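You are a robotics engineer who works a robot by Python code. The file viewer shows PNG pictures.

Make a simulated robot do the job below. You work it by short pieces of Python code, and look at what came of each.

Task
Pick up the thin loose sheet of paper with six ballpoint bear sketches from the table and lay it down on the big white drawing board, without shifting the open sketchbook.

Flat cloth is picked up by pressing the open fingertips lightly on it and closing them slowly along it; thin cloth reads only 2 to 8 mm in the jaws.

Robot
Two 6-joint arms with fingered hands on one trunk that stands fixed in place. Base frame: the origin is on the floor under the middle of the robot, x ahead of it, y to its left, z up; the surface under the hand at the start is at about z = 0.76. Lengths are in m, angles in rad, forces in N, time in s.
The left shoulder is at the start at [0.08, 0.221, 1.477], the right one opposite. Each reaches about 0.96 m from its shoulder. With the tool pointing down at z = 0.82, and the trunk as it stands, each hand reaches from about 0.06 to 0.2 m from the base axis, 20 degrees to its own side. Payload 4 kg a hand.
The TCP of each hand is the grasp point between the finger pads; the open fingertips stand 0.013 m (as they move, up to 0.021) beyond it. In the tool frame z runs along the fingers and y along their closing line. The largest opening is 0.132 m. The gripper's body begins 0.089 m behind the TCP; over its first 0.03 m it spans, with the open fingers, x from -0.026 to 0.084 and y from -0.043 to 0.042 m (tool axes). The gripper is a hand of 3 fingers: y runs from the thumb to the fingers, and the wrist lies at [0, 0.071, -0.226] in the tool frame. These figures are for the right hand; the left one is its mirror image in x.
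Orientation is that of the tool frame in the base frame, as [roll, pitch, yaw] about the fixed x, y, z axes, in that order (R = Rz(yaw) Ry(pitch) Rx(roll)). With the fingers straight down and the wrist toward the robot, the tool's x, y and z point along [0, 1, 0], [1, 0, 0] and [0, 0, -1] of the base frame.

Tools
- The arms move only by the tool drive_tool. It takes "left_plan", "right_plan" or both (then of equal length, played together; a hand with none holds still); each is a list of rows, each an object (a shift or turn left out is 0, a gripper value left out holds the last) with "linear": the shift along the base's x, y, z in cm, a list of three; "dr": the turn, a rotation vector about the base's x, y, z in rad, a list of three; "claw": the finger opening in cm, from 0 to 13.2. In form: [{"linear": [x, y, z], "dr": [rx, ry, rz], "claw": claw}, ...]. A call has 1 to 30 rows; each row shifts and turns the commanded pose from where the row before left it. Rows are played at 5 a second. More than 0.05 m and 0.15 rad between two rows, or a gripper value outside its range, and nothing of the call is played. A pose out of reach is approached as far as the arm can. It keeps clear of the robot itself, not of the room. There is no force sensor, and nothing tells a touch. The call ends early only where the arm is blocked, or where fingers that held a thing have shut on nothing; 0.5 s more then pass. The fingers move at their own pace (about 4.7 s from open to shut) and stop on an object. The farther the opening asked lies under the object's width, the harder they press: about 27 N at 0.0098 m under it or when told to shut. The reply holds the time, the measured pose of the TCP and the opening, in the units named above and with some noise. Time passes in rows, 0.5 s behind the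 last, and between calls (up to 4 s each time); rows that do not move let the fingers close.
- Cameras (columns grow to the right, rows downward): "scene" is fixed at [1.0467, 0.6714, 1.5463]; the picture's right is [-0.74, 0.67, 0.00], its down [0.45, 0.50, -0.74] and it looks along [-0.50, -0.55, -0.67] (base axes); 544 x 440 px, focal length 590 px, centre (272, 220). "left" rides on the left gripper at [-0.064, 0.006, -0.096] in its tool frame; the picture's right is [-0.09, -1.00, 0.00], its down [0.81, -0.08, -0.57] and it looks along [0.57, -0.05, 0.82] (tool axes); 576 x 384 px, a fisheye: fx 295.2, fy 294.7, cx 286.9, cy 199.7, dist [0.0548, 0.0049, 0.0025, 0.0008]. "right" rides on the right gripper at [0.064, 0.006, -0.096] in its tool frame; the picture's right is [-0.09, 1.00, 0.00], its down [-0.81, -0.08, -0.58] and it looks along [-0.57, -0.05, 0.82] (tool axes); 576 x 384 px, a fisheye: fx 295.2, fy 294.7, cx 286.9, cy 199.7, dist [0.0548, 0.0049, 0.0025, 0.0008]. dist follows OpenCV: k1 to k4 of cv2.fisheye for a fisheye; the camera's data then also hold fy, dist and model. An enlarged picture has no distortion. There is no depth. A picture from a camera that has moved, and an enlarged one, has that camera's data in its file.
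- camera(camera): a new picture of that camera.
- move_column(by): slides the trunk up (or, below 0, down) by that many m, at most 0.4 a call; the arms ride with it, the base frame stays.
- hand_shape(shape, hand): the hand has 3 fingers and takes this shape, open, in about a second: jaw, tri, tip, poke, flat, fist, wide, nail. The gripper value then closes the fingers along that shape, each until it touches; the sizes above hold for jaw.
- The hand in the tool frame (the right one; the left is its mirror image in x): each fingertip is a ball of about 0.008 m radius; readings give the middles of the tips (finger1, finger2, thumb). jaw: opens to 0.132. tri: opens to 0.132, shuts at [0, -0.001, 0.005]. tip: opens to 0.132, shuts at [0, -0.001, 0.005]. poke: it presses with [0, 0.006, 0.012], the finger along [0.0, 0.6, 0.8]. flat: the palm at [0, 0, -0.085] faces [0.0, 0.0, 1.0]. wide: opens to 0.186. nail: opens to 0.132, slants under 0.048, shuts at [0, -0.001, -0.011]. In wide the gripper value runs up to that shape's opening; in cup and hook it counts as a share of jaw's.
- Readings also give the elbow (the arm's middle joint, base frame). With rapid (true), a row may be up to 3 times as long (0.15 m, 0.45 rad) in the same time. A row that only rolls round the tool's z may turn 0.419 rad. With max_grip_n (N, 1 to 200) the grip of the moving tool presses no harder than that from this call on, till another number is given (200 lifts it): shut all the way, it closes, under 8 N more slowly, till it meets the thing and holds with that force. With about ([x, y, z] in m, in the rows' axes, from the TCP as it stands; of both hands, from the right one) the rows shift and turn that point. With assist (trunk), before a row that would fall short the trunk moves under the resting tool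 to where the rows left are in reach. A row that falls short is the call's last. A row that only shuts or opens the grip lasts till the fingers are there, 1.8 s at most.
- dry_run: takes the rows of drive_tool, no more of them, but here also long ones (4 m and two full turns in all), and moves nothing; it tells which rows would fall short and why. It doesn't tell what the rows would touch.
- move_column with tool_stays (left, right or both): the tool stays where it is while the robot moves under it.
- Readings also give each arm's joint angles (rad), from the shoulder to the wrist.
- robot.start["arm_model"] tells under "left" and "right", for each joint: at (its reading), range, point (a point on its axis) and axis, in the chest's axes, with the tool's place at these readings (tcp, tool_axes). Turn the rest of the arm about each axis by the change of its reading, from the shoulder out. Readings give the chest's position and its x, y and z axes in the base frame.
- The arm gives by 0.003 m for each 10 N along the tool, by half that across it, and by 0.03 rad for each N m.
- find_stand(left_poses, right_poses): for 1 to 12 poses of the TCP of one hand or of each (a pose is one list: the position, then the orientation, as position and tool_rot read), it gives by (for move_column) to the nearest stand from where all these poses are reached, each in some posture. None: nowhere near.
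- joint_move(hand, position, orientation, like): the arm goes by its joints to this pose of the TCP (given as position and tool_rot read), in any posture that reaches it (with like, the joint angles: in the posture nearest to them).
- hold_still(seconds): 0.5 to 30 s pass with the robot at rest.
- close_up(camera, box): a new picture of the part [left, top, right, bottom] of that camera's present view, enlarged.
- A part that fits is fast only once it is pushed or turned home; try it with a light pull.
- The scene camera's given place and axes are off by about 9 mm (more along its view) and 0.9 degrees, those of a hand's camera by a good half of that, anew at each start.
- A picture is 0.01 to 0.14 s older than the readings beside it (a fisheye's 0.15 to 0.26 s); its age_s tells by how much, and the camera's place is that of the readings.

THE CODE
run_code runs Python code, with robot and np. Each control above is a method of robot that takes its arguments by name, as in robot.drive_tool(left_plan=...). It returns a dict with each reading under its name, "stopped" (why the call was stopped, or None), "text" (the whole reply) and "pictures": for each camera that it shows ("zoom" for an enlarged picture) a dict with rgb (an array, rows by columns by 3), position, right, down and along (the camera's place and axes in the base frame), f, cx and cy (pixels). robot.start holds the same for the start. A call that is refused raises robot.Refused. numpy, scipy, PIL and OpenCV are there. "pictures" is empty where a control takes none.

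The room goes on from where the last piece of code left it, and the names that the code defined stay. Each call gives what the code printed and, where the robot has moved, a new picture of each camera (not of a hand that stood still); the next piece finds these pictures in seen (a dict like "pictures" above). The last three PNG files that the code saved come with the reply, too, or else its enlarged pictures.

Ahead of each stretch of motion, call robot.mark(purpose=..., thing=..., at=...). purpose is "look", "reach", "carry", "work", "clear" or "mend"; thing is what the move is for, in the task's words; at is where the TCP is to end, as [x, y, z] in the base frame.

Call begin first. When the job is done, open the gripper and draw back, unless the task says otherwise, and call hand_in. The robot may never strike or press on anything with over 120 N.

Request:
begin()

```text
The code runs in /workdir/runs/start0.
time_s: 0.0
left_position: [0.7286, 0.2204, 0.9736]
left_tool_rot: [2.641, 0.001, 1.569]
left_finger_gap: 0.1317
left_shape: jaw
left_fingertips: [[-0.0122, 0.0744, 0.005], [0.0119, 0.0746, 0.0045], [-0.0003, -0.0748, 0.0033]]
left_joint angles: [0.0, 0.637, 0.0, 1.072, 0.0, -1.904, 0.0]
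left_elbow: [0.3322, 0.2215, 1.2008]
right_position: [0.6769, -0.1712, 0.9713]
right_tool_rot: [-3.14, 0.0, 1.571]
right_finger_gap: 0.1316
right_shape: jaw
right_fingertips: [[0.012, 0.0741, 0.0057], [-0.0119, 0.0741, 0.0054], [0.0009, -0.0751, 0.0045]]
right_joint angles: [-0.075, 1.045, 0.0, 0.276, 0.052, -2.014, 0.08]
right_elbow: [0.4238, -0.1943, 1.3212]
trunk travel left (down, up): [-0.73, 0.11]
chest position: [0.0059, 0.0003, 1.4778]
chest axes: [[1.0, -0.0002, -0.0039], [0.0002, 1.0, -0.0001], [0.0039, 0.0001, 1.0]]
at 0 s; pictures: scene, right, left
```

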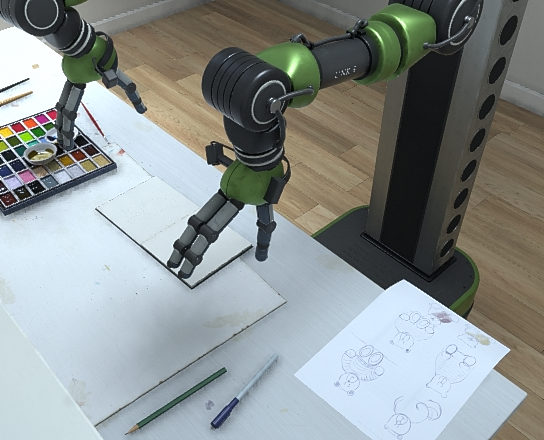

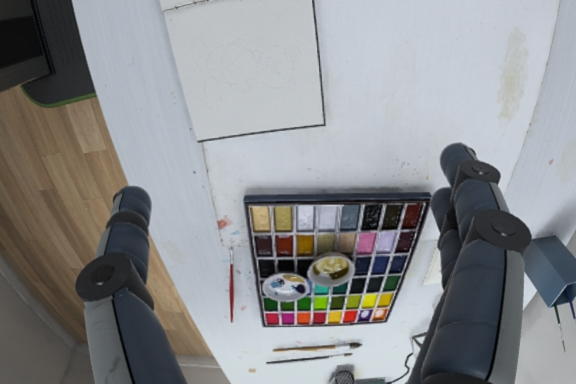

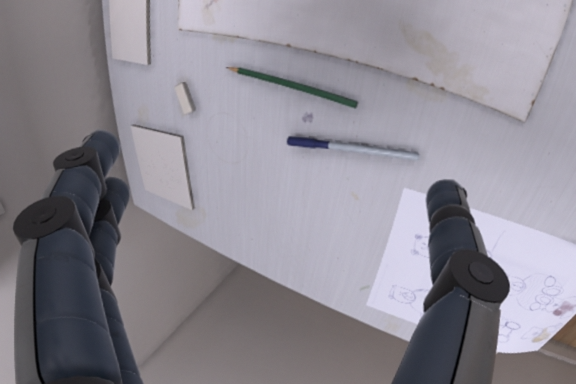

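```python
import numpy as np, cv2
from PIL import Image
S=robot.start
print(S.keys())
for k,p in S['pictures'].items():
    print(k,{a:b for a,b in p.items() if a!='rgb'})
print(S['arm_model'])
sc=S['pictures']['scene']
Image.fromarray(sc['rgb']).resize((1632,1320),Image.LANCZOS).save('s0.png')
z1=robot.close_up(camera='scene',box=[280,250,544,440])
print(z1['text']); 
p=z1['pictures']['zoom']; print({a:b for a,b in p.items() if a!='rgb'}, p['rgb'].shape)
Image.fromarray(p['rgb']).save('z1.png')
```

```text
dict_keys(['stopped', 'text', 'time_s', 'left_position', 'left_tool_rot', 'left_finger_gap', 'left_shape', 'left_fingertips', 'left_joint angles', 'left_elbow', 'right_position', 'right_tool_rot', 'right_finger_gap', 'right_shape', 'right_fingertips', 'right_joint angles', 'right_elbow', 'trunk travel left (down, up)', 'chest position', 'chest axes', 'pictures', 'arm_model'])
scene {'position': array([1.0467, 0.6714, 1.5463]), 'right': array([-0.7421,  0.6703,  0.    ]), 'down': array([ 0.4514,  0.4998, -0.7392]), 'along': array([-0.4955, -0.5486, -0.6735]), 'f': 590.4, 'cx': 272.0, 'cy': 220.0, 'age_s': 0.022}
right {'position': array([ 0.6825, -0.1065,  1.0673]), 'right': array([ 0.9956, -0.0936, -0.001 ]), 'down': array([-0.0759, -0.8139,  0.5759]), 'along': array([-0.0547, -0.5734, -0.8175]), 'f': 295.2, 'cx': 286.9, 'cy': 199.7, 'fy': 294.7, 'dist': array([0.0548, 0.0049, 0.0025, 0.0008]), 'model': 'fisheye', 'age_s': 0.2}
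left {'position': array([0.6875, 0.1565, 1.0607]), 'right': array([-0.8746, -0.0906, -0.4762]), 'down': array([-0.3402,  0.8145,  0.4699]), 'along': array([ 0.3453,  0.573 , -0.7433]), 'f': 295.2, 'cx': 286.9, 'cy': 199.7, 'fy': 294.7, 'dist': array([0.0548, 0.0049, 0.0025, 0.0008]), 'model': 'fisheye', 'age_s': 0.154}
{'left': {'at': [0.0, 0.63739, 0.0, 1.07198, -0.00017, -1.90468, -0.00052], 'range': [[-1.8675, 1.8675], [-1.15192, 2.16421], [0.0, 0.0], [0.03491, 2.56563], [-2.86234, 2.86234], [-2.00713, 2.00713], [-3.00197, 3.00197]], 'point': [[0.0738, 0.2206, 0.1041], [0.0742, 0.2206, 0.0005], [0.1415, 0.2206, -0.0897], [0.3289, 0.2206, -0.2773], [0.4426, 0.2206, -0.2993], [0.6728, 0.2206, -0.2663], [0.6595, 0.2206, -0.335]], 'axis': [[-0.0039, -0.0001, 1.0], [0.0, -1.0, -0.0001], [0.0, 0.0, 0.0], [0.0, -1.0, -0.0001], [-0.9899, 0.0001, -0.1421], [0.0, -1.0, -0.0003], [0.1901, -0.0003, 0.9818]], 'slides': [False, False, False, False, False, False, False], 'tcp': [0.7206, 0.2207, -0.4978], 'tool_axes': [[0.0005, 1.0, 0.0003], [0.8743, -0.0006, 0.4855], [0.4855, 0.0, -0.8743]]}, 'right': {'at': [-0.07453, 1.04493, 0.0, 0.27489, 0.05288, -2.01394, 0.08011], 'range': [[-1.8675, 1.8675], [-1.15192, 2.16421], [0.0, 0.0], [0.03491, 2.56563], [-2.86234, 2.86234], [-2.00713, 2.00713], [-3.00197, 3.00197]], 'point': [[0.0738, -0.2211, 0.104], [0.0742, -0.221, 0.0004], [0.1714, -0.2138, -0.0557], [0.4172, -0.1955, -0.1537], [0.5138, -0.1882, -0.2172], [0.7387, -0.1715, -0.2741], [0.694, -0.1714, -0.328]], 'axis': [[0.0039, 0.0001, -1.0], [0.0745, -0.9972, 0.0001], [0.0, 0.0, 0.0], [0.0745, -0.9972, 0.0001], [0.967, 0.0722, -0.2445], [0.0615, -0.9968, -0.0512], [-0.6381, 0.0002, -0.7699]], 'slides': [False, False, False, False, False, False, False], 'tcp': [0.6693, -0.1714, -0.5001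], 'tool_axes': [[0.0001, 1.0, 0.0001], [1.0, -0.0001, 0.0061], [0.0061, 0.0001, -1.0]]}}
2.06 times; it has an f, cx and cy of its own
{'position': array([1.0467, 0.6714, 1.5463]), 'right': array([-0.7421,  0.6703,  0.    ]), 'down': array([ 0.4514,  0.4998, -0.7392]), 'along': array([-0.4955, -0.5486, -0.6735]), 'f': 1216.6, 'cx': -16.5, 'cy': -13.3, 'age_s': 0.022} (440, 544, 3)
at 0 s; pictures: s0.png, z1.png
```

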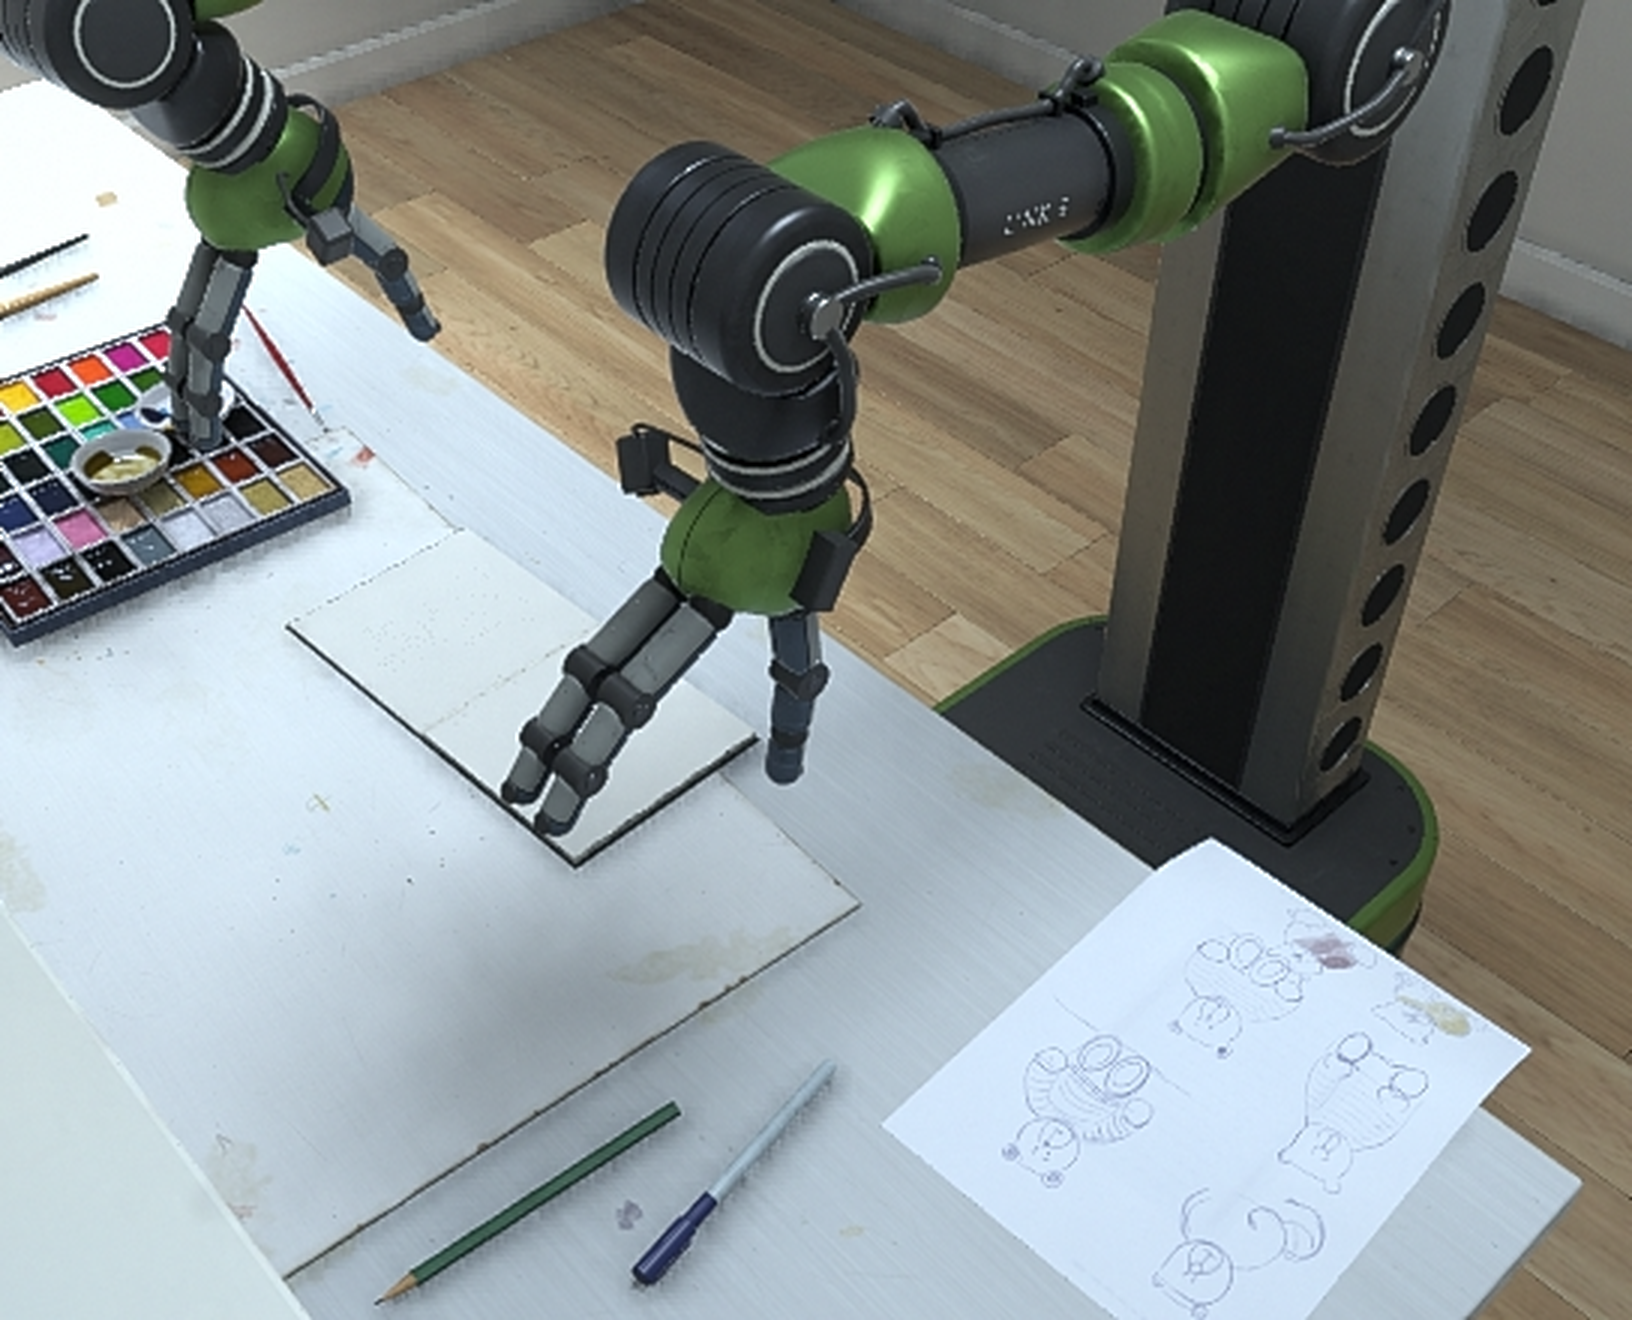

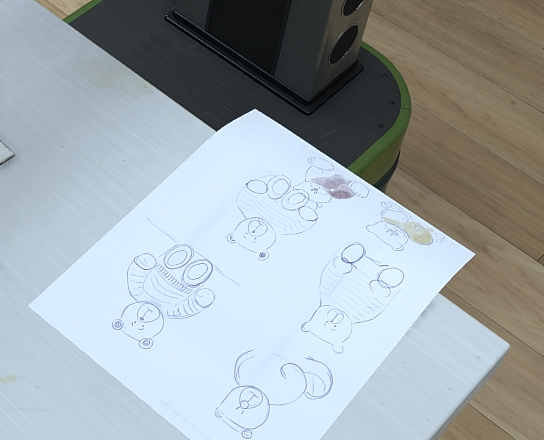

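```python
from scipy.spatial.transform import Rotation as Rot
def ray(p,u,v):
    if p.get('model')=='fisheye':
        K=np.array([[p['f'],0,p['cx']],[0,p['fy'],p['cy']],[0,0,1]])
        x,y=cv2.fisheye.undistortPoints(np.array([[[u,v]]],float),K,np.array(p['dist'],float))[0,0]
    else:
        x=(u-p['cx'])/p['f']; y=(v-p['cy'])/p.get('fy',p['f'])
    d=x*np.array(p['right'])+y*np.array(p['down'])+np.array(p['along'])
    return np.array(p['position']),d/np.linalg.norm(d)
def onz(p,u,v,z=0.76):
    o,d=ray(p,u,v); return o+d*(z-o[2])/d[2]
def proj(p,P):
    d=np.array(P)-p['position']
    c=np.array([d@p['right'],d@p['down'],d@p['along']])
    if p.get('model')=='fisheye':
        r=np.hypot(c[0],c[1]); th=np.arctan2(r,c[2]); k=p['dist']
        td=th*(1+k[0]*th**2+k[1]*th**4+k[2]*th**6+k[3]*th**8)
        return np.array([p['cx']+p['f']*td*c[0]/r,p['cy']+p['fy']*td*c[1]/r])
    return np.array([p['cx']+p['f']*c[0]/c[2],p['cy']+p['f']*c[1]/c[2]])
def tri(*obs):
    A=np.zeros((3,3));b=np.zeros(3);rs=[]
    for p,u,v in obs:
        o,d=ray(p,u,v);M=np.eye(3)-np.outer(d,d);A+=M;b+=M@o;rs.append((o,M))
    P=np.linalg.solve(A,b)
    return P,[np.linalg.norm(M@(P-o)) for o,M in rs]
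np.set_printoptions(precision=4,suppress=True)
L0=S['pictures']['left'];R0=S['pictures']['right']
for n,(u,v) in dict(sheetFR=(883,1124),sheetNR=(1211,838),sheetNL=(1531,1049),edgeR=(1156,869),edgeL=(1480,1105),tablecorner=(1581,1182),tableedge=(440,355),tableedge2=(900,685),boardNL=(860,905),boardL=(288,1278),boardNR=(345,428),bookFL=(577,865),bookNL=(759,739),bookFR=(287,627),bookNR=(462,529),pentip=(830,1065),pencap=(643,1275),penciltip=(378,1302),pencilend=(676,1108)).items():
    print(n,onz(sc,u/3,v/3))
Image.fromarray(L0['rgb']).resize((1728,1152),Image.LANCZOS).save('l0.png')
Image.fromarray(R0['rgb']).resize((1728,1152),Image.LANCZOS).save('r0.png')
```

```text
sheetFR [0.6792 0.3157 0.76  ]
sheetNR [0.3994 0.3045 0.76  ]
sheetNL [0.392  0.5131 0.76  ]
edgeR [0.4424 0.2983 0.76  ]
edgeL [0.4424 0.5142 0.76  ]
tablecorner [0.4442 0.5728 0.76  ]
tableedge [ 0.4483 -0.4471  0.76  ]
tableedge2 [0.4439 0.0853 0.76  ]
boardNL [0.5891 0.2023 0.76  ]
boardL [0.9481 0.1868 0.76  ]
boardNR [ 0.5595 -0.4089  0.76  ]
bookFL [0.6913 0.0693 0.76  ]
bookNL [0.5442 0.0616 0.76  ]
bookFR [ 0.7103 -0.2322  0.76  ]
bookNR [ 0.5631 -0.2429  0.76  ]
pentip [0.6751 0.271  0.76  ]
pencap [0.8216 0.299  0.76  ]
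penciltip [0.9228 0.2261 0.76  ]
pencilend [0.7518 0.2372 0.76  ]
at 0 s; pictures: l0.png, r0.png
```

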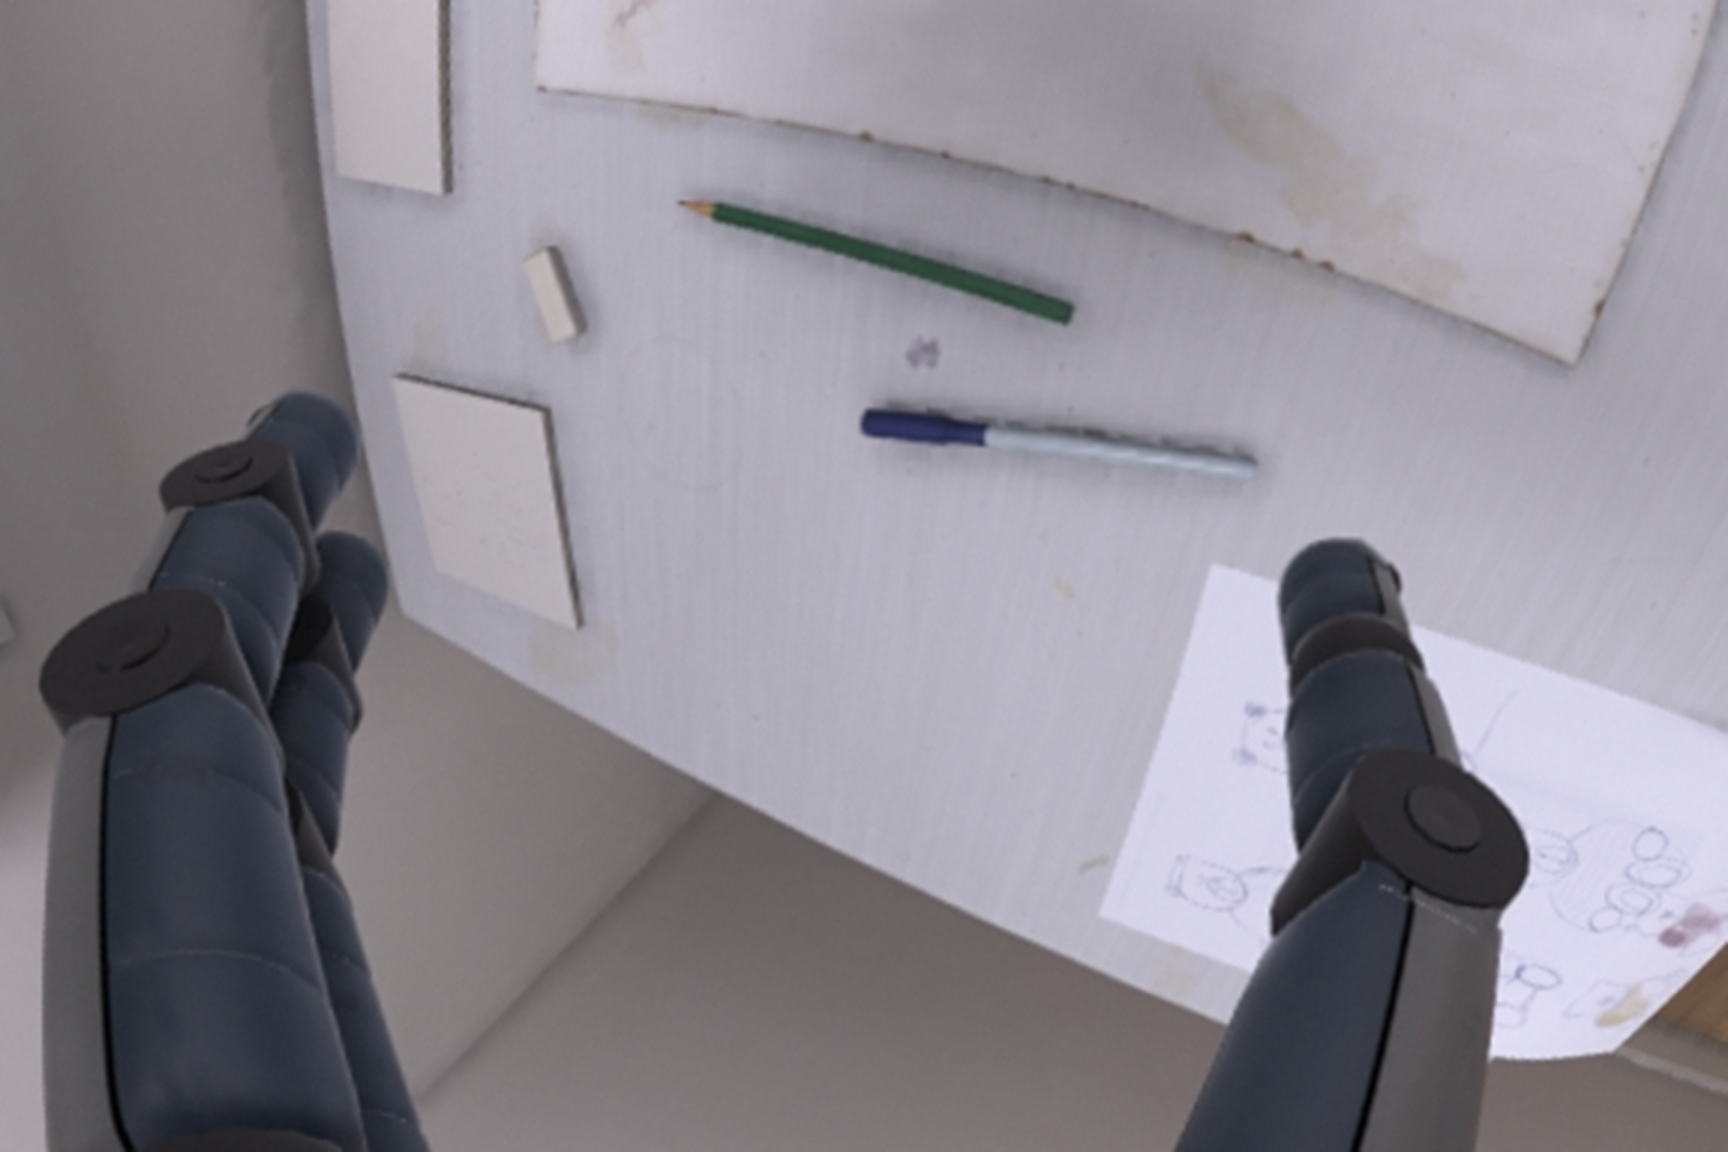

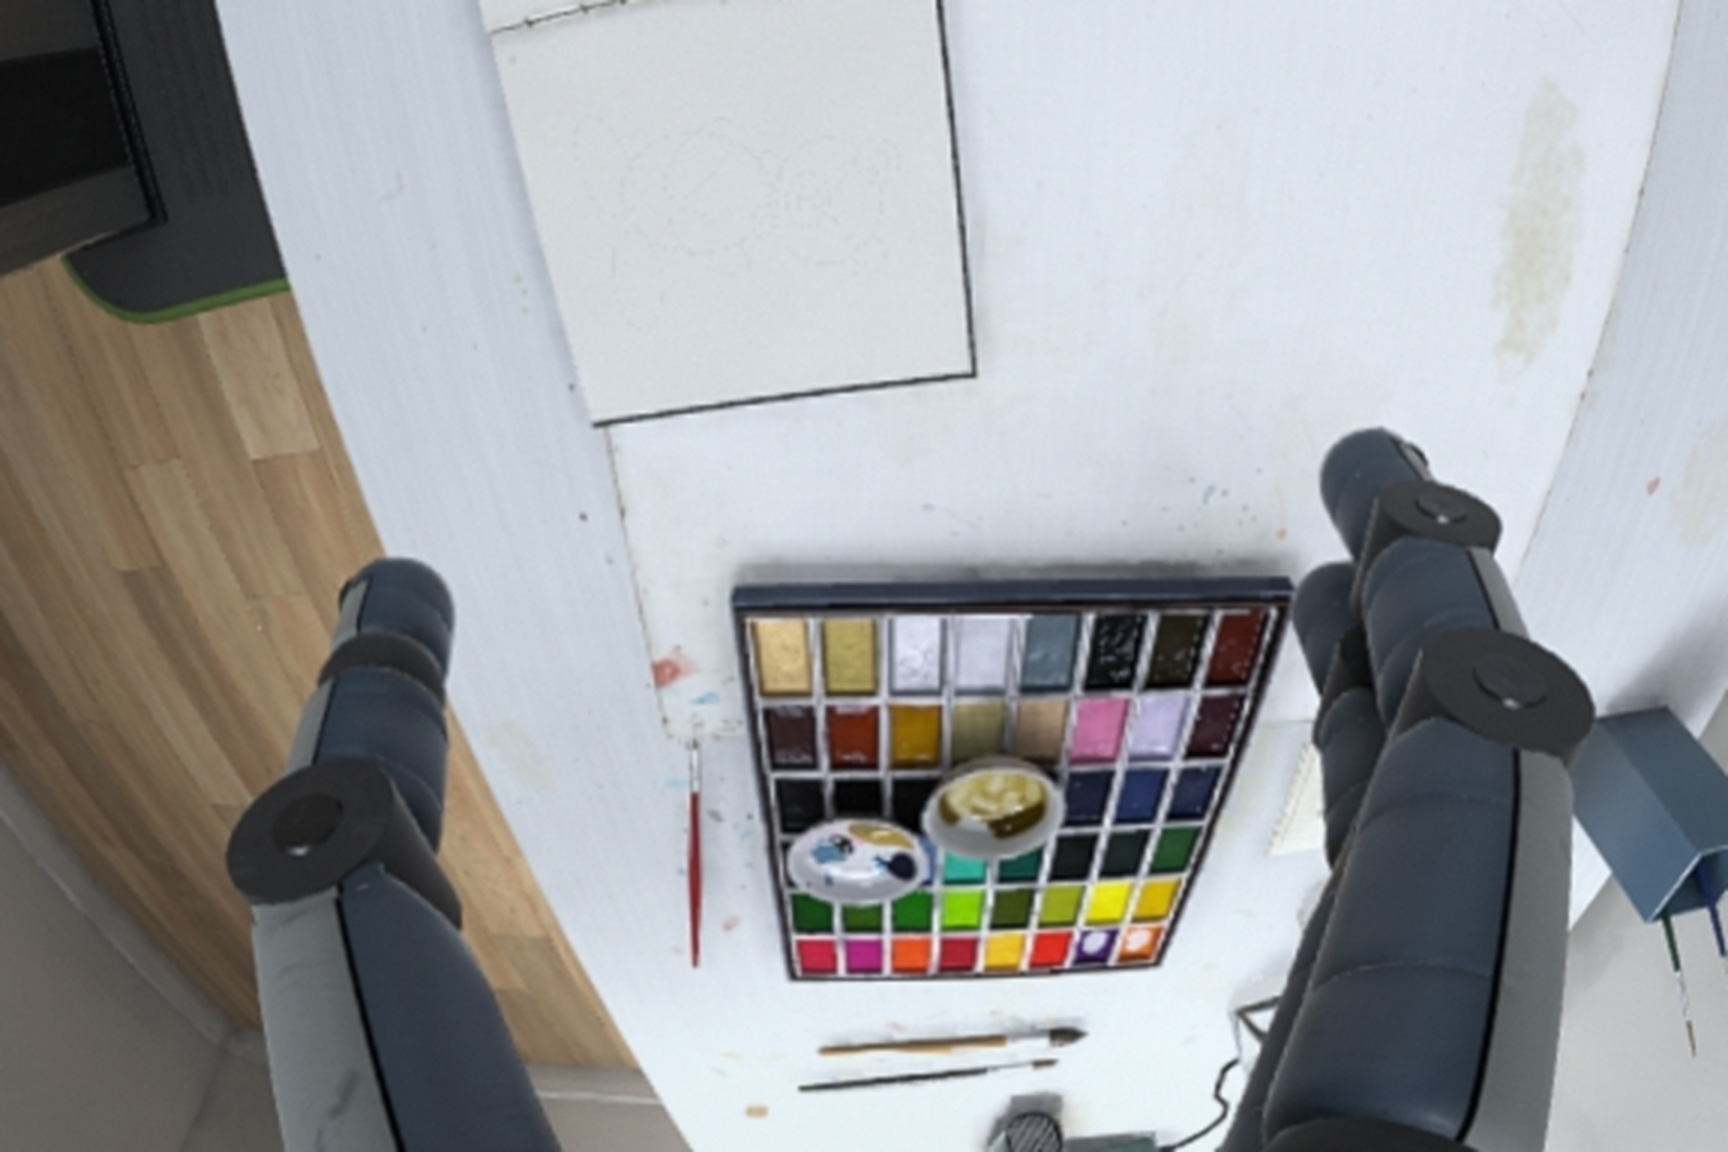

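```python
for n,(u,v) in dict(sheetFR=(1212,564),sheetFL=(1099,915),sheetNL=(1617,1049),boardNL=(1576,364),boardFL=(538,89),pentip=(1257,466),pencap=(863,422),penciltip=(680,203),pencilend=(1071,314),tableFL=(405,615),pad=(450,192),pad2=(337,177),tf=(307,5)).items():
    print('L',n,onz(L0,u/3,v/3))
for n,(u,v) in dict(bookFR=(976,376),bookNR=(594,427),boardNR=(668,738),boardF=(1678,5),boardF2=(1590,375),boardF3=(1520,575),palNL=(735,590),palFL=(1288,578),tedge=(217,3),tedge2=(382,555)).items():
    print('R',n,onz(R0,u/3,v/3))
print(tri((sc,883/3,1124/3),(L0,1212/3,564/3)))
print(tri((sc,860/3,905/3),(L0,1576/3,364/3)))
print(tri((sc,378/3,1302/3),(L0,680/3,203/3)))
print(tri((sc,1531/3,1049/3),(L0,1617/3,1049/3)))
print(tri((sc,287/3,627/3),(R0,976/3,376/3)))
za=robot.close_up(camera='scene',box=[0,220,272,440])['pictures']['zoom']
zb=robot.close_up(camera='scene',box=[360,260,450,333])['pictures']['zoom']
zc=robot.close_up(camera='scene',box=[454,325,544,398])['pictures']['zoom']
for n,p in (('za',za),('zb',zb),('zc',zc)):
    Image.fromarray(p['rgb']).resize((1088,880),Image.LANCZOS).save(n+'.png')
```

```text
L sheetFR [0.6864 0.3135 0.76  ]
L sheetFL [0.6735 0.5234 0.76  ]
L sheetNL [0.4012 0.4771 0.76  ]
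L boardNL [0.5945 0.202  0.76  ]
L boardFL [1.017  0.1813 0.76  ]
L pentip [0.6825 0.2712 0.76  ]
L pencap [0.835  0.3025 0.76  ]
L penciltip [0.9309 0.2265 0.76  ]
L pencilend [0.759  0.2377 0.76  ]
L tableFL [1.2157 0.5659 0.76  ]
L pad [1.0883 0.2358 0.76  ]
L pad2 [1.2027 0.2335 0.76  ]
L tf [1.2212 0.1291 0.76  ]
R bookFR [ 0.7135 -0.226   0.76  ]
R bookNR [ 0.5672 -0.2315  0.76  ]
R boardNR [ 0.5604 -0.3961  0.76  ]
R boardF [ 0.9996 -0.0736  0.76  ]
R boardF2 [ 0.9906 -0.2322  0.76  ]
R boardF3 [ 0.9856 -0.3377  0.76  ]
R palNL [ 0.6093 -0.3124  0.76  ]
R palFL [ 0.8527 -0.3283  0.76  ]
R tedge [ 0.459  -0.0432  0.76  ]
R tedge2 [ 0.4517 -0.2782  0.76  ]
(array([0.6832, 0.315 , 0.761 ]), [np.float64(0.0036175600683792577), np.float64(0.0036175600683793305)])
(array([0.5925, 0.2028, 0.7613]), [np.float64(0.00246010459792332), np.float64(0.002460104597923224)])
(array([0.9249, 0.2268, 0.7651]), [np.float64(0.00230123676698667), np.float64(0.0023012367669866794)])
(array([0.3718, 0.508 , 0.7323]), [np.float64(0.0022045236614281483), np.float64(0.0022045236614281366)])
(array([ 0.7131, -0.2234,  0.7673]), [np.float64(0.000414009455161297), np.float64(0.0004140094551613725)])
at 0 s; pictures: za.png, zb.png, zc.png
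```

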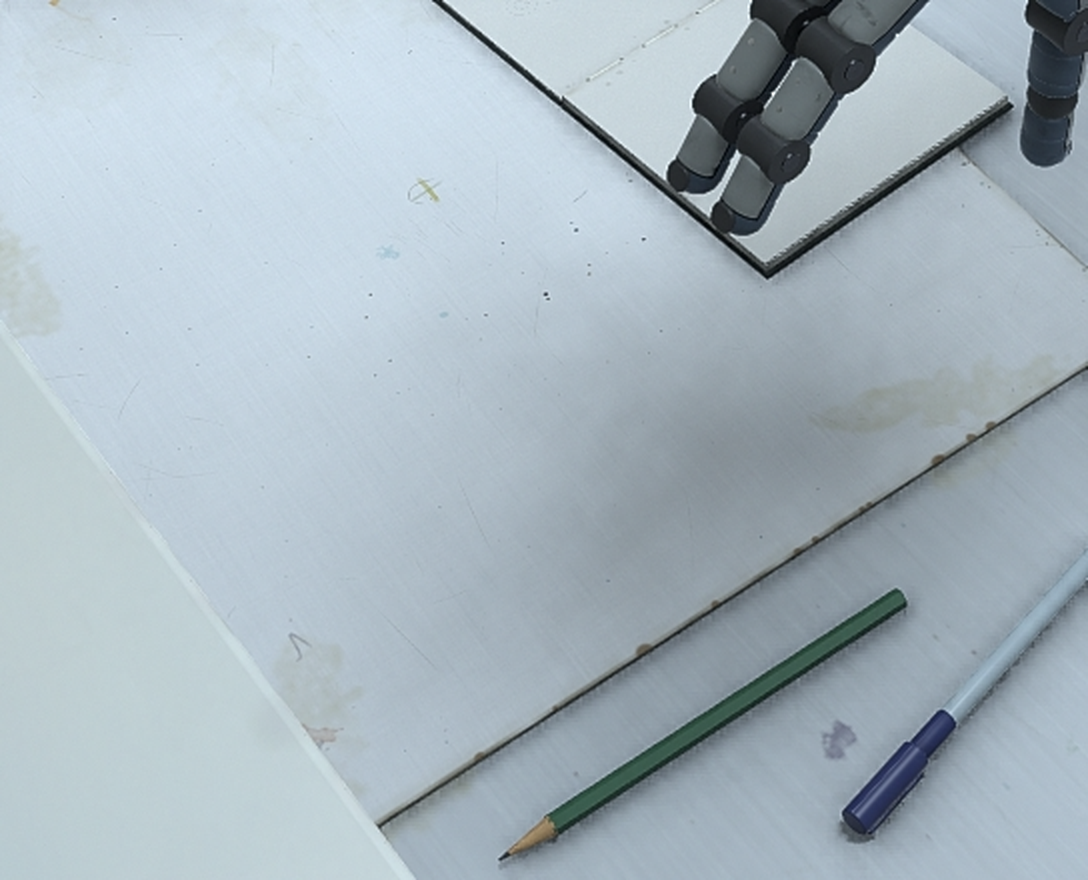

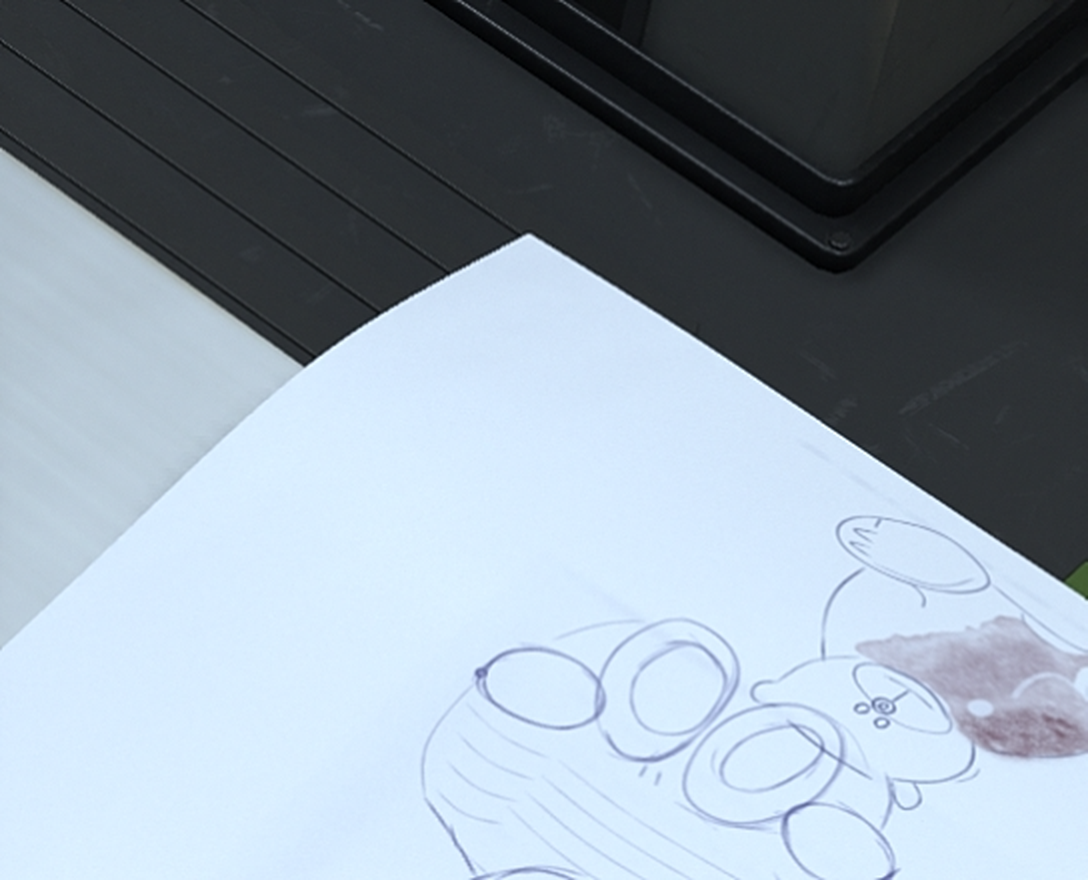

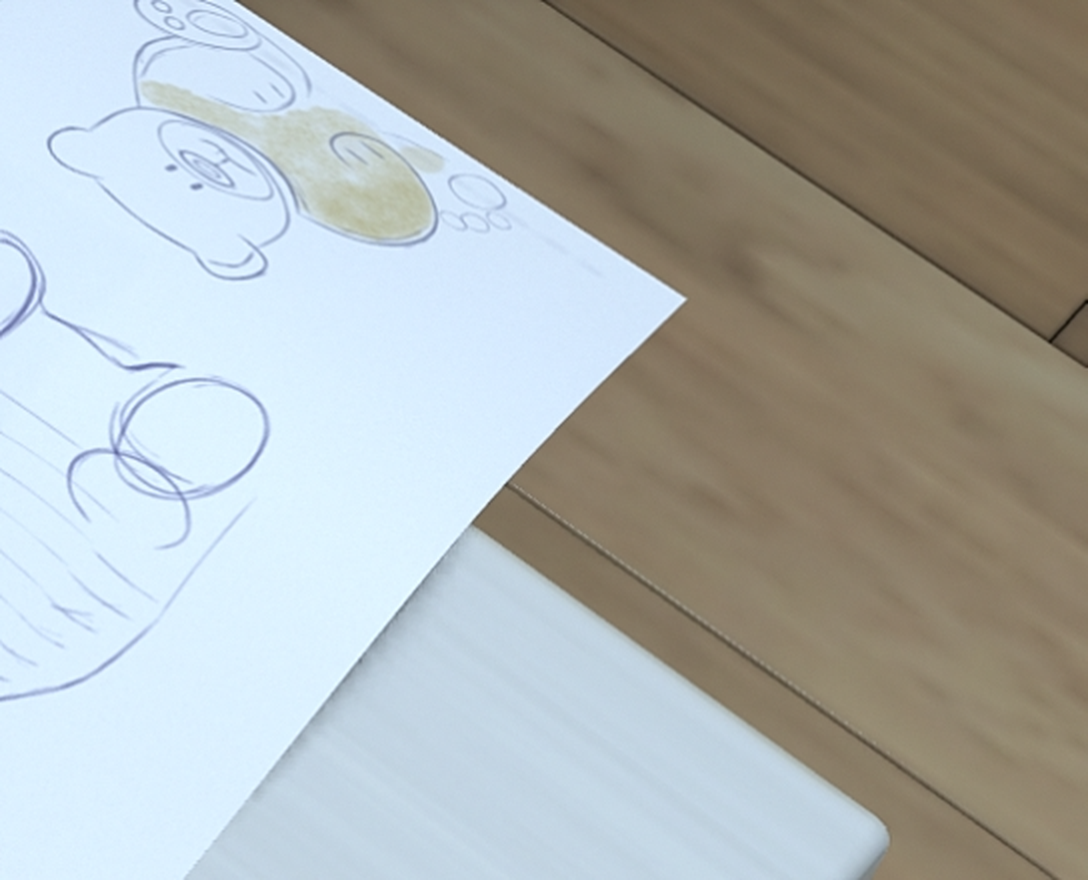

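```python
from scipy.optimize import least_squares
AM=S['arm_model']
def fk(hand,q,chest=None,axes=None,allpts=False):
    m=AM[hand]; chest=np.array(S['chest position']) if chest is None else np.array(chest)
    C=np.array(S['chest axes']).T if axes is None else np.array(axes).T
    R=np.eye(3);t=np.zeros(3);pts=[]
    for i in range(7):
        a=np.array(m['axis'][i]);p=np.array(m['point'][i])
        pts.append(chest+C@(R@p+t))
        if np.linalg.norm(a)<.5: continue
        Ri=Rot.from_rotvec(a/np.linalg.norm(a)*(q[i]-m['at'][i])).as_matrix()
        t=t+R@(p-Ri@p);R=R@Ri
    P=chest+C@(R@np.array(m['tcp'])+t);Rt=C@R@np.array(m['tool_axes']).T
    return (P,Rt,pts) if allpts else (P,Rt)
idx=[0,1,3,4,5,6]
def ik(hand,P,Rt,q0,dz=0):
    ch=np.array(S['chest position'])+[0,0,dz]
    rg=np.array(AM[hand]['range'])[idx]
    def full(x):
        q=np.zeros(7);q[idx]=x;return q
    def f(x):
        p,r=fk(hand,full(x),ch)
        return np.r_[p-P,0.3*Rot.from_matrix(r@Rt.T).as_rotvec()]
    x0=np.clip(np.array(q0)[idx],rg[:,0]+1e-4,rg[:,1]-1e-4)
    s=least_squares(f,x0,bounds=(rg[:,0],rg[:,1]))
    return full(s.x),np.linalg.norm(s.fun)
R_h=np.array([[0,1,0],[0,0,1],[1,0,0]],float).T   # tool level, pointing +x, thumb below
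def ori(psi,th,phi):
    return Rot.from_euler('ZYZ',[psi,th,phi],degrees=True).as_matrix()@R_h
def rpy(R): return Rot.from_matrix(R).as_euler('xyz')
def pose(P,R): return [float(v) for v in np.r_[P,rpy(R)]]
print(fk('left',S['left_joint angles']),S['left_position'])
for phi in (15,22):
    keys=[([0.35,0.375,0.753],ori(3.5,0,phi)),([0.413,0.403,0.756],ori(3.5,0,phi)),([0.56,0.41,1.04],ori(0,40,phi)),([0.845,-0.08,1.02],ori(-85,35,phi)),([0.84,0.04,0.9],ori(-85,40,phi)),([0.832,0.112,0.79],ori(-85,35,phi)),([0.81,0.17,0.80],ori(-85,35,phi))]
    print(robot.find_stand(left_poses=[pose(*k) for k in keys])['text'])
    for dz in (0,-0.15,-0.22,-0.28,-0.34):
        q=S['left_joint angles'];print('phi',phi,'dz',dz)
        for P,R in keys:
            q,e=ik('left',np.array(P),R,q,dz);print('  ',P,np.round(q,2),round(e,4),fk('left',q,np.array(S['chest position'])+[0,0,dz],allpts=True)[2][3])
```

```text
(array([0.7246, 0.2208, 0.977 ]), array([[ 0.0002,  0.876 ,  0.4824],
       [ 1.    , -0.0003, -0.    ],
       [ 0.0001,  0.4824, -0.876 ]])) [0.7286, 0.2204, 0.9736]
by: None
phi 15 dz 0
   [0.35, 0.375, 0.753] [ 0.98 -0.34  0.    1.03 -1.44  0.49  0.97] 0.0 [0.0305 0.1476 1.1116]
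   [0.413, 0.403, 0.756] [ 0.75 -0.21  0.    0.96 -1.34  0.33  1.04] 0.0 [0.0494 0.1923 1.1034]
   [0.56, 0.41, 1.04] [ 0.35  0.06  0.    2.   -0.14 -1.84 -0.22] 0.0 [0.1384 0.2421 1.1062]
   [0.845, -0.08, 1.02] [-0.25  1.09  0.    0.21  0.16 -0.99 -1.08] 0.0391 [0.4198 0.1351 1.3389]
   [0.84, 0.04, 0.9] [-0.11  0.95  0.    0.21  0.09 -0.86 -1.19] 0.0636 [0.405  0.1853 1.2903]
   [0.832, 0.112, 0.79] [ 0.    0.81  0.    0.21  0.19 -0.7  -1.33] 0.1134 [0.3783 0.2213 1.2474]
   [0.81, 0.17, 0.8] [ 0.09  0.81  0.    0.21  0.23 -0.73 -1.46] 0.0943 [0.3769 0.249  1.2473]
phi 15 dz -0.15
   [0.35, 0.375, 0.753] [ 0.98 -0.64  0.    1.77  0.97 -0.6  -1.33] 0.0 [-0.0281  0.0609  1.0043]
   [0.413, 0.403, 0.756] [ 0.75 -0.5   0.    1.72  0.72 -0.5  -0.94] 0.0 [-0.0264  0.1218  0.9803]
   [0.56, 0.41, 1.04] [ 0.36  0.16  0.    2.21 -0.15 -2.01 -0.27] 0.0528 [0.1719 0.2552 0.964 ]
   [0.845, -0.08, 1.02] [-0.24  1.3   0.    0.21  0.17 -1.23 -1.08] 0.0039 [0.4408 0.1331 1.2626]
   [0.84, 0.04, 0.9] [-0.1   1.14  0.    0.21  0.12 -1.12 -1.23] 0.0096 [0.4354 0.1868 1.2067]
   [0.832, 0.112, 0.79] [ 0.02  0.98  0.    0.21  0.24 -0.93 -1.4 ] 0.041 [0.4127 0.2287 1.1507]
   [0.81, 0.17, 0.8] [ 0.12  0.99  0.    0.21  0.27 -0.98 -1.51] 0.0235 [0.4114 0.2597 1.1525]
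phi 15 dz -0.22
   [0.35, 0.375, 0.753] [ 0.98 -0.72  0.    2.02  0.8  -0.71 -1.11] 0.0 [-0.043   0.039   0.9517]
   [0.413, 0.403, 0.756] [ 0.75 -0.56  0.    1.97  0.55 -0.65 -0.74] 0.0 [-0.0433  0.1061  0.9209]
   [0.56, 0.41, 1.04] [ 0.36  0.21  0.    2.28 -0.16 -2.01 -0.29] 0.0913 [0.1863 0.261  0.8986]
   [0.845, -0.08, 1.02] [-0.24  1.29  0.    0.42  0.16 -1.45 -1.05] 0.0 [0.4406 0.1334 1.1909]
   [0.84, 0.04, 0.9] [-0.09  1.1   0.    0.51  0.12 -1.38 -1.21] 0.0 [0.4296 0.1881 1.1207]
   [0.832, 0.112, 0.79] [ 0.03  1.07  0.    0.21  0.25 -1.05 -1.4 ] 0.0153 [0.4272 0.2315 1.1113]
   [0.81, 0.17, 0.8] [ 0.12  1.14  0.    0.08  0.29 -1.04 -1.54] 0.0 [0.4343 0.2646 1.1366]
phi 15 dz -0.28
   [0.35, 0.375, 0.753] [ 0.98 -0.77  0.    2.22  0.69 -0.82 -0.97] 0.0 [-0.0516  0.0262  0.9034]
   [0.413, 0.403, 0.756] [ 0.75 -0.6   0.    2.16  0.46 -0.79 -0.62] 0.0 [-0.0513  0.0987  0.8666]
   [0.56, 0.41, 1.04] [ 0.36  0.26  0.    2.31 -0.17 -2.01 -0.3 ] 0.1238 [0.2044 0.2679 0.8453]
   [0.845, -0.08, 1.02] [-0.24  1.35  0.    0.47  0.16 -1.56 -1.03] 0.0 [0.4438 0.1327 1.1533]
   [0.84, 0.04, 0.9] [-0.09  1.1   0.    0.67  0.12 -1.55 -1.19] 0.0 [0.4301 0.188  1.062 ]
   [0.832, 0.112, 0.79] [ 0.03  1.07  0.    0.39  0.24 -1.25 -1.38] 0.0 [0.4267 0.2328 1.0503]
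   [0.81, 0.17, 0.8] [ 0.12  0.92  0.    0.71  0.25 -1.44 -1.42] 0.0 [0.3987 0.2602 1.0004]
phi 15 dz -0.34
   [0.35, 0.375, 0.753] [ 0.98 -0.8   0.    2.41  0.61 -0.94 -0.85] 0.0 [-0.0563  0.0193  0.8502]
   [0.413, 0.403, 0.756] [ 0.75 -0.6   0.    2.34  0.4  -0.95 -0.52] 0.0 [-0.0526  0.0975  0.8075]
   [0.56, 0.41, 1.04] [ 0.36  0.33  0.    2.33 -0.18 -2.01 -0.32] 0.1554 [0.2284 0.2766 0.796 ]
   [0.845, -0.08, 1.02] [-0.24  1.47  0.    0.4   0.16 -1.6  -1.02] 0.0 [0.4464 0.132  1.1376]
   [0.84, 0.04, 0.9] [-0.09  1.15  0.    0.75  0.12 -1.67 -1.18] 0.0 [0.4366 0.1874 1.0202]
   [0.832, 0.112, 0.79] [ 0.03  1.01  0.    0.68  0.23 -1.47 -1.32] 0.0 [0.4179 0.2325 0.9711]
   [0.81, 0.17, 0.8] [ 0.12  0.93  0.    0.87  0.25 -1.6  -1.38] 0.0 [0.4005 0.2605 0.9434]
by: None
phi 22 dz 0
   [0.35, 0.375, 0.753] [ 0.71 -0.36  0.    1.04 -0.86  0.27  0.67] 0.0 [0.0063 0.1574 1.1139]
   [0.413, 0.403, 0.756] [ 0.58 -0.23  0.    0.97 -0.7   0.16  0.6 ] 0.0 [0.0396 0.1942 1.1042]
   [0.56, 0.41, 1.04] [ 0.28  0.05  0.    1.99 -0.25 -1.83 -0.1 ] 0.0 [0.1362 0.2369 1.1056]
   [0.845, -0.08, 1.02] [-0.27  1.08  0.    0.21  0.11 -0.91 -0.96] 0.0234 [0.4164 0.1295 1.3343]
   [0.84, 0.04, 0.9] [-0.12  0.93  0.    0.21  0.05 -0.78 -1.08] 0.0488 [0.4012 0.1812 1.2846]
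   [0.832, 0.112, 0.79] [-0.01  0.79  0.    0.21  0.16 -0.62 -1.24] 0.1006 [0.3739 0.218  1.2419]
   [0.81, 0.17, 0.8] [ 0.09  0.79  0.    0.21  0.23 -0.65 -1.38] 0.0807 [0.3724 0.2461 1.2414]
phi 22 dz -0.15
   [0.35, 0.375, 0.753] [ 0.71 -0.67  0.    1.78  0.68 -0.32 -0.83] 0.0 [-0.0729  0.0891  1.0098]
   [0.413, 0.403, 0.756] [ 0.58 -0.52  0.    1.72  0.3  -0.36 -0.37] 0.0 [-0.0467  0.1375  0.983 ]
   [0.56, 0.41, 1.04] [ 0.29  0.16  0.    2.21 -0.28 -2.01 -0.19] 0.0477 [0.1737 0.2486 0.9639]
   [0.845, -0.08, 1.02] [-0.26  1.08  0.    0.64  0.11 -1.37 -0.94] 0.0 [0.4171 0.1313 1.1848]
   [0.84, 0.04, 0.9] [-0.11  0.97  0.    0.54  0.08 -1.2  -1.12] 0.0 [0.4087 0.1844 1.147 ]
   [0.832, 0.112, 0.79] [ 0.01  0.96  0.    0.21  0.23 -0.85 -1.31] 0.0243 [0.4095 0.2255 1.1448]
   [0.81, 0.17, 0.8] [ 0.11  0.97  0.    0.21  0.28 -0.9  -1.45] 0.0061 [0.4083 0.2575 1.1462]
phi 22 dz -0.22
   [0.35, 0.375, 0.753] [ 0.71 -0.75  0.    2.03  0.46 -0.47 -0.59] 0.0 [-0.0935  0.0714  0.9587]
   [0.413, 0.403, 0.756] [ 0.58 -0.58  0.    1.98  0.21 -0.53 -0.27] 0.0 [-0.0663  0.1246  0.9243]
   [0.56, 0.41, 1.04] [ 0.29  0.21  0.    2.27 -0.31 -2.01 -0.23] 0.0854 [0.1892 0.2536 0.8987]
   [0.845, -0.08, 1.02] [-0.26  1.13  0.    0.75  0.1  -1.53 -0.92] 0.0 [0.4231 0.1297 1.1311]
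   [0.84, 0.04, 0.9] [-0.11  0.95  0.    0.79  0.07 -1.43 -1.1 ] 0.0 [0.4043 0.1849 1.0691]
   [0.832, 0.112, 0.79] [ 0.02  0.96  0.    0.4   0.22 -1.07 -1.3 ] 0.0 [0.4093 0.2279 1.0746]
   [0.81, 0.17, 0.8] [ 0.11  0.81  0.    0.73  0.23 -1.25 -1.35] 0.0 [0.376  0.2545 1.0269]
phi 22 dz -0.28
   [0.35, 0.375, 0.753] [ 0.71 -0.81  0.    2.23  0.36 -0.6  -0.48] 0.0 [-0.1057  0.0609  0.9118]
   [0.413, 0.403, 0.756] [ 0.58 -0.62  0.    2.17  0.16 -0.69 -0.22] 0.0 [-0.0757  0.1183  0.8705]
   [0.56, 0.41, 1.04] [ 0.29  0.26  0.    2.31 -0.33 -2.01 -0.26] 0.1171 [0.2087 0.2593 0.8458]
   [0.845, -0.08, 1.02] [-0.26  1.2   0.    0.78  0.1  -1.63 -0.91] 0.0 [0.4312 0.1275 1.0976]
   [0.84, 0.04, 0.9] [-0.11  0.98  0.    0.9   0.07 -1.57 -1.09] 0.0 [0.4105 0.1842 1.0204]
   [0.832, 0.112, 0.79] [ 0.02  0.88  0.    0.74  0.2  -1.32 -1.24] 0.0 [0.3929 0.2276 0.9878]
   [0.81, 0.17, 0.8] [ 0.11  0.8   0.    0.93  0.22 -1.44 -1.31] 0.0 [0.3728 0.2541 0.9628]
phi 22 dz -0.34
   [0.35, 0.375, 0.753] [ 0.71 -0.84  0.    2.42  0.3  -0.74 -0.4 ] 0.0 [-0.113   0.0547  0.8602]
   [0.413, 0.403, 0.756] [ 0.58 -0.63  0.    2.35  0.14 -0.86 -0.18] 0.0 [-0.0778  0.117   0.812 ]
   [0.56, 0.41, 1.04] [ 0.28  0.34  0.    2.32 -0.37 -2.01 -0.3 ] 0.1478 [0.2346 0.2657 0.7971]
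   [0.845, -0.08, 1.02] [-0.26  1.3   0.    0.75  0.1  -1.7  -0.91] 0.0 [0.4391 0.1254 1.074 ]
   [0.84, 0.04, 0.9] [-0.11  1.04  0.    0.96  0.07 -1.69 -1.08] 0.0 [0.4208 0.1831 0.9812]
   [0.832, 0.112, 0.79] [ 0.02  0.89  0.    0.91  0.2  -1.48 -1.2 ] 0.0 [0.3944 0.2276 0.9301]
   [0.81, 0.17, 0.8] [ 0.11  0.82  0.    1.05  0.22 -1.58 -1.27] 0.0 [0.379  0.2548 0.9109]
at 0 s; pictures: scene
```

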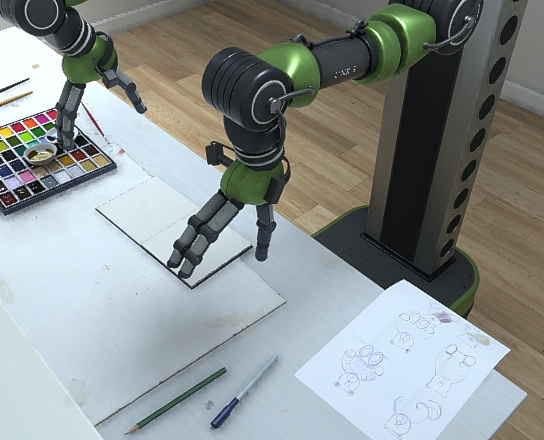

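```python
zd=robot.close_up(camera='scene',box=[140,130,325,290])['pictures']['zoom']
ze=robot.close_up(camera='left',box=[440,270,576,380])['pictures']['zoom']
zf=robot.close_up(camera='scene',box=[440,360,544,440])['pictures']['zoom']
for n,p in (('zd',zd),('ze',ze),('zf',zf)):
    h,w=p['rgb'].shape[:2]
    Image.fromarray(p['rgb']).resize((2*w,2*h),Image.LANCZOS).save(n+'.png')
print({a:b for a,b in ze.items() if a!='rgb'})
for z in (0.15,0.2,0.25):
    print(z,[onz(sc,u/3,v/3,z) for u,v in ((1097,697),(1293,822),(1360,770))])
```

```text
{'position': array([0.6875, 0.1565, 1.0607]), 'right': array([-0.8746, -0.0906, -0.4762]), 'down': array([-0.3402,  0.8145,  0.4699]), 'along': array([ 0.3453,  0.573 , -0.7433]), 'f': 579.4, 'cx': -330.8, 'cy': -71.4, 'age_s': 0.154}
0.15 [array([-0.177 , -0.2038,  0.15  ]), array([-0.1856,  0.064 ,  0.15  ]), array([-0.303 ,  0.0664,  0.15  ])]
0.2 [array([-0.1332, -0.1724,  0.2   ]), array([-0.1415,  0.0858,  0.2   ]), array([-0.2547,  0.0881,  0.2   ])]
0.25 [array([-0.0894, -0.1411,  0.25  ]), array([-0.0974,  0.1075,  0.25  ]), array([-0.2063,  0.1098,  0.25  ])]
at 0 s; pictures: zd.png, ze.png, zf.png
```

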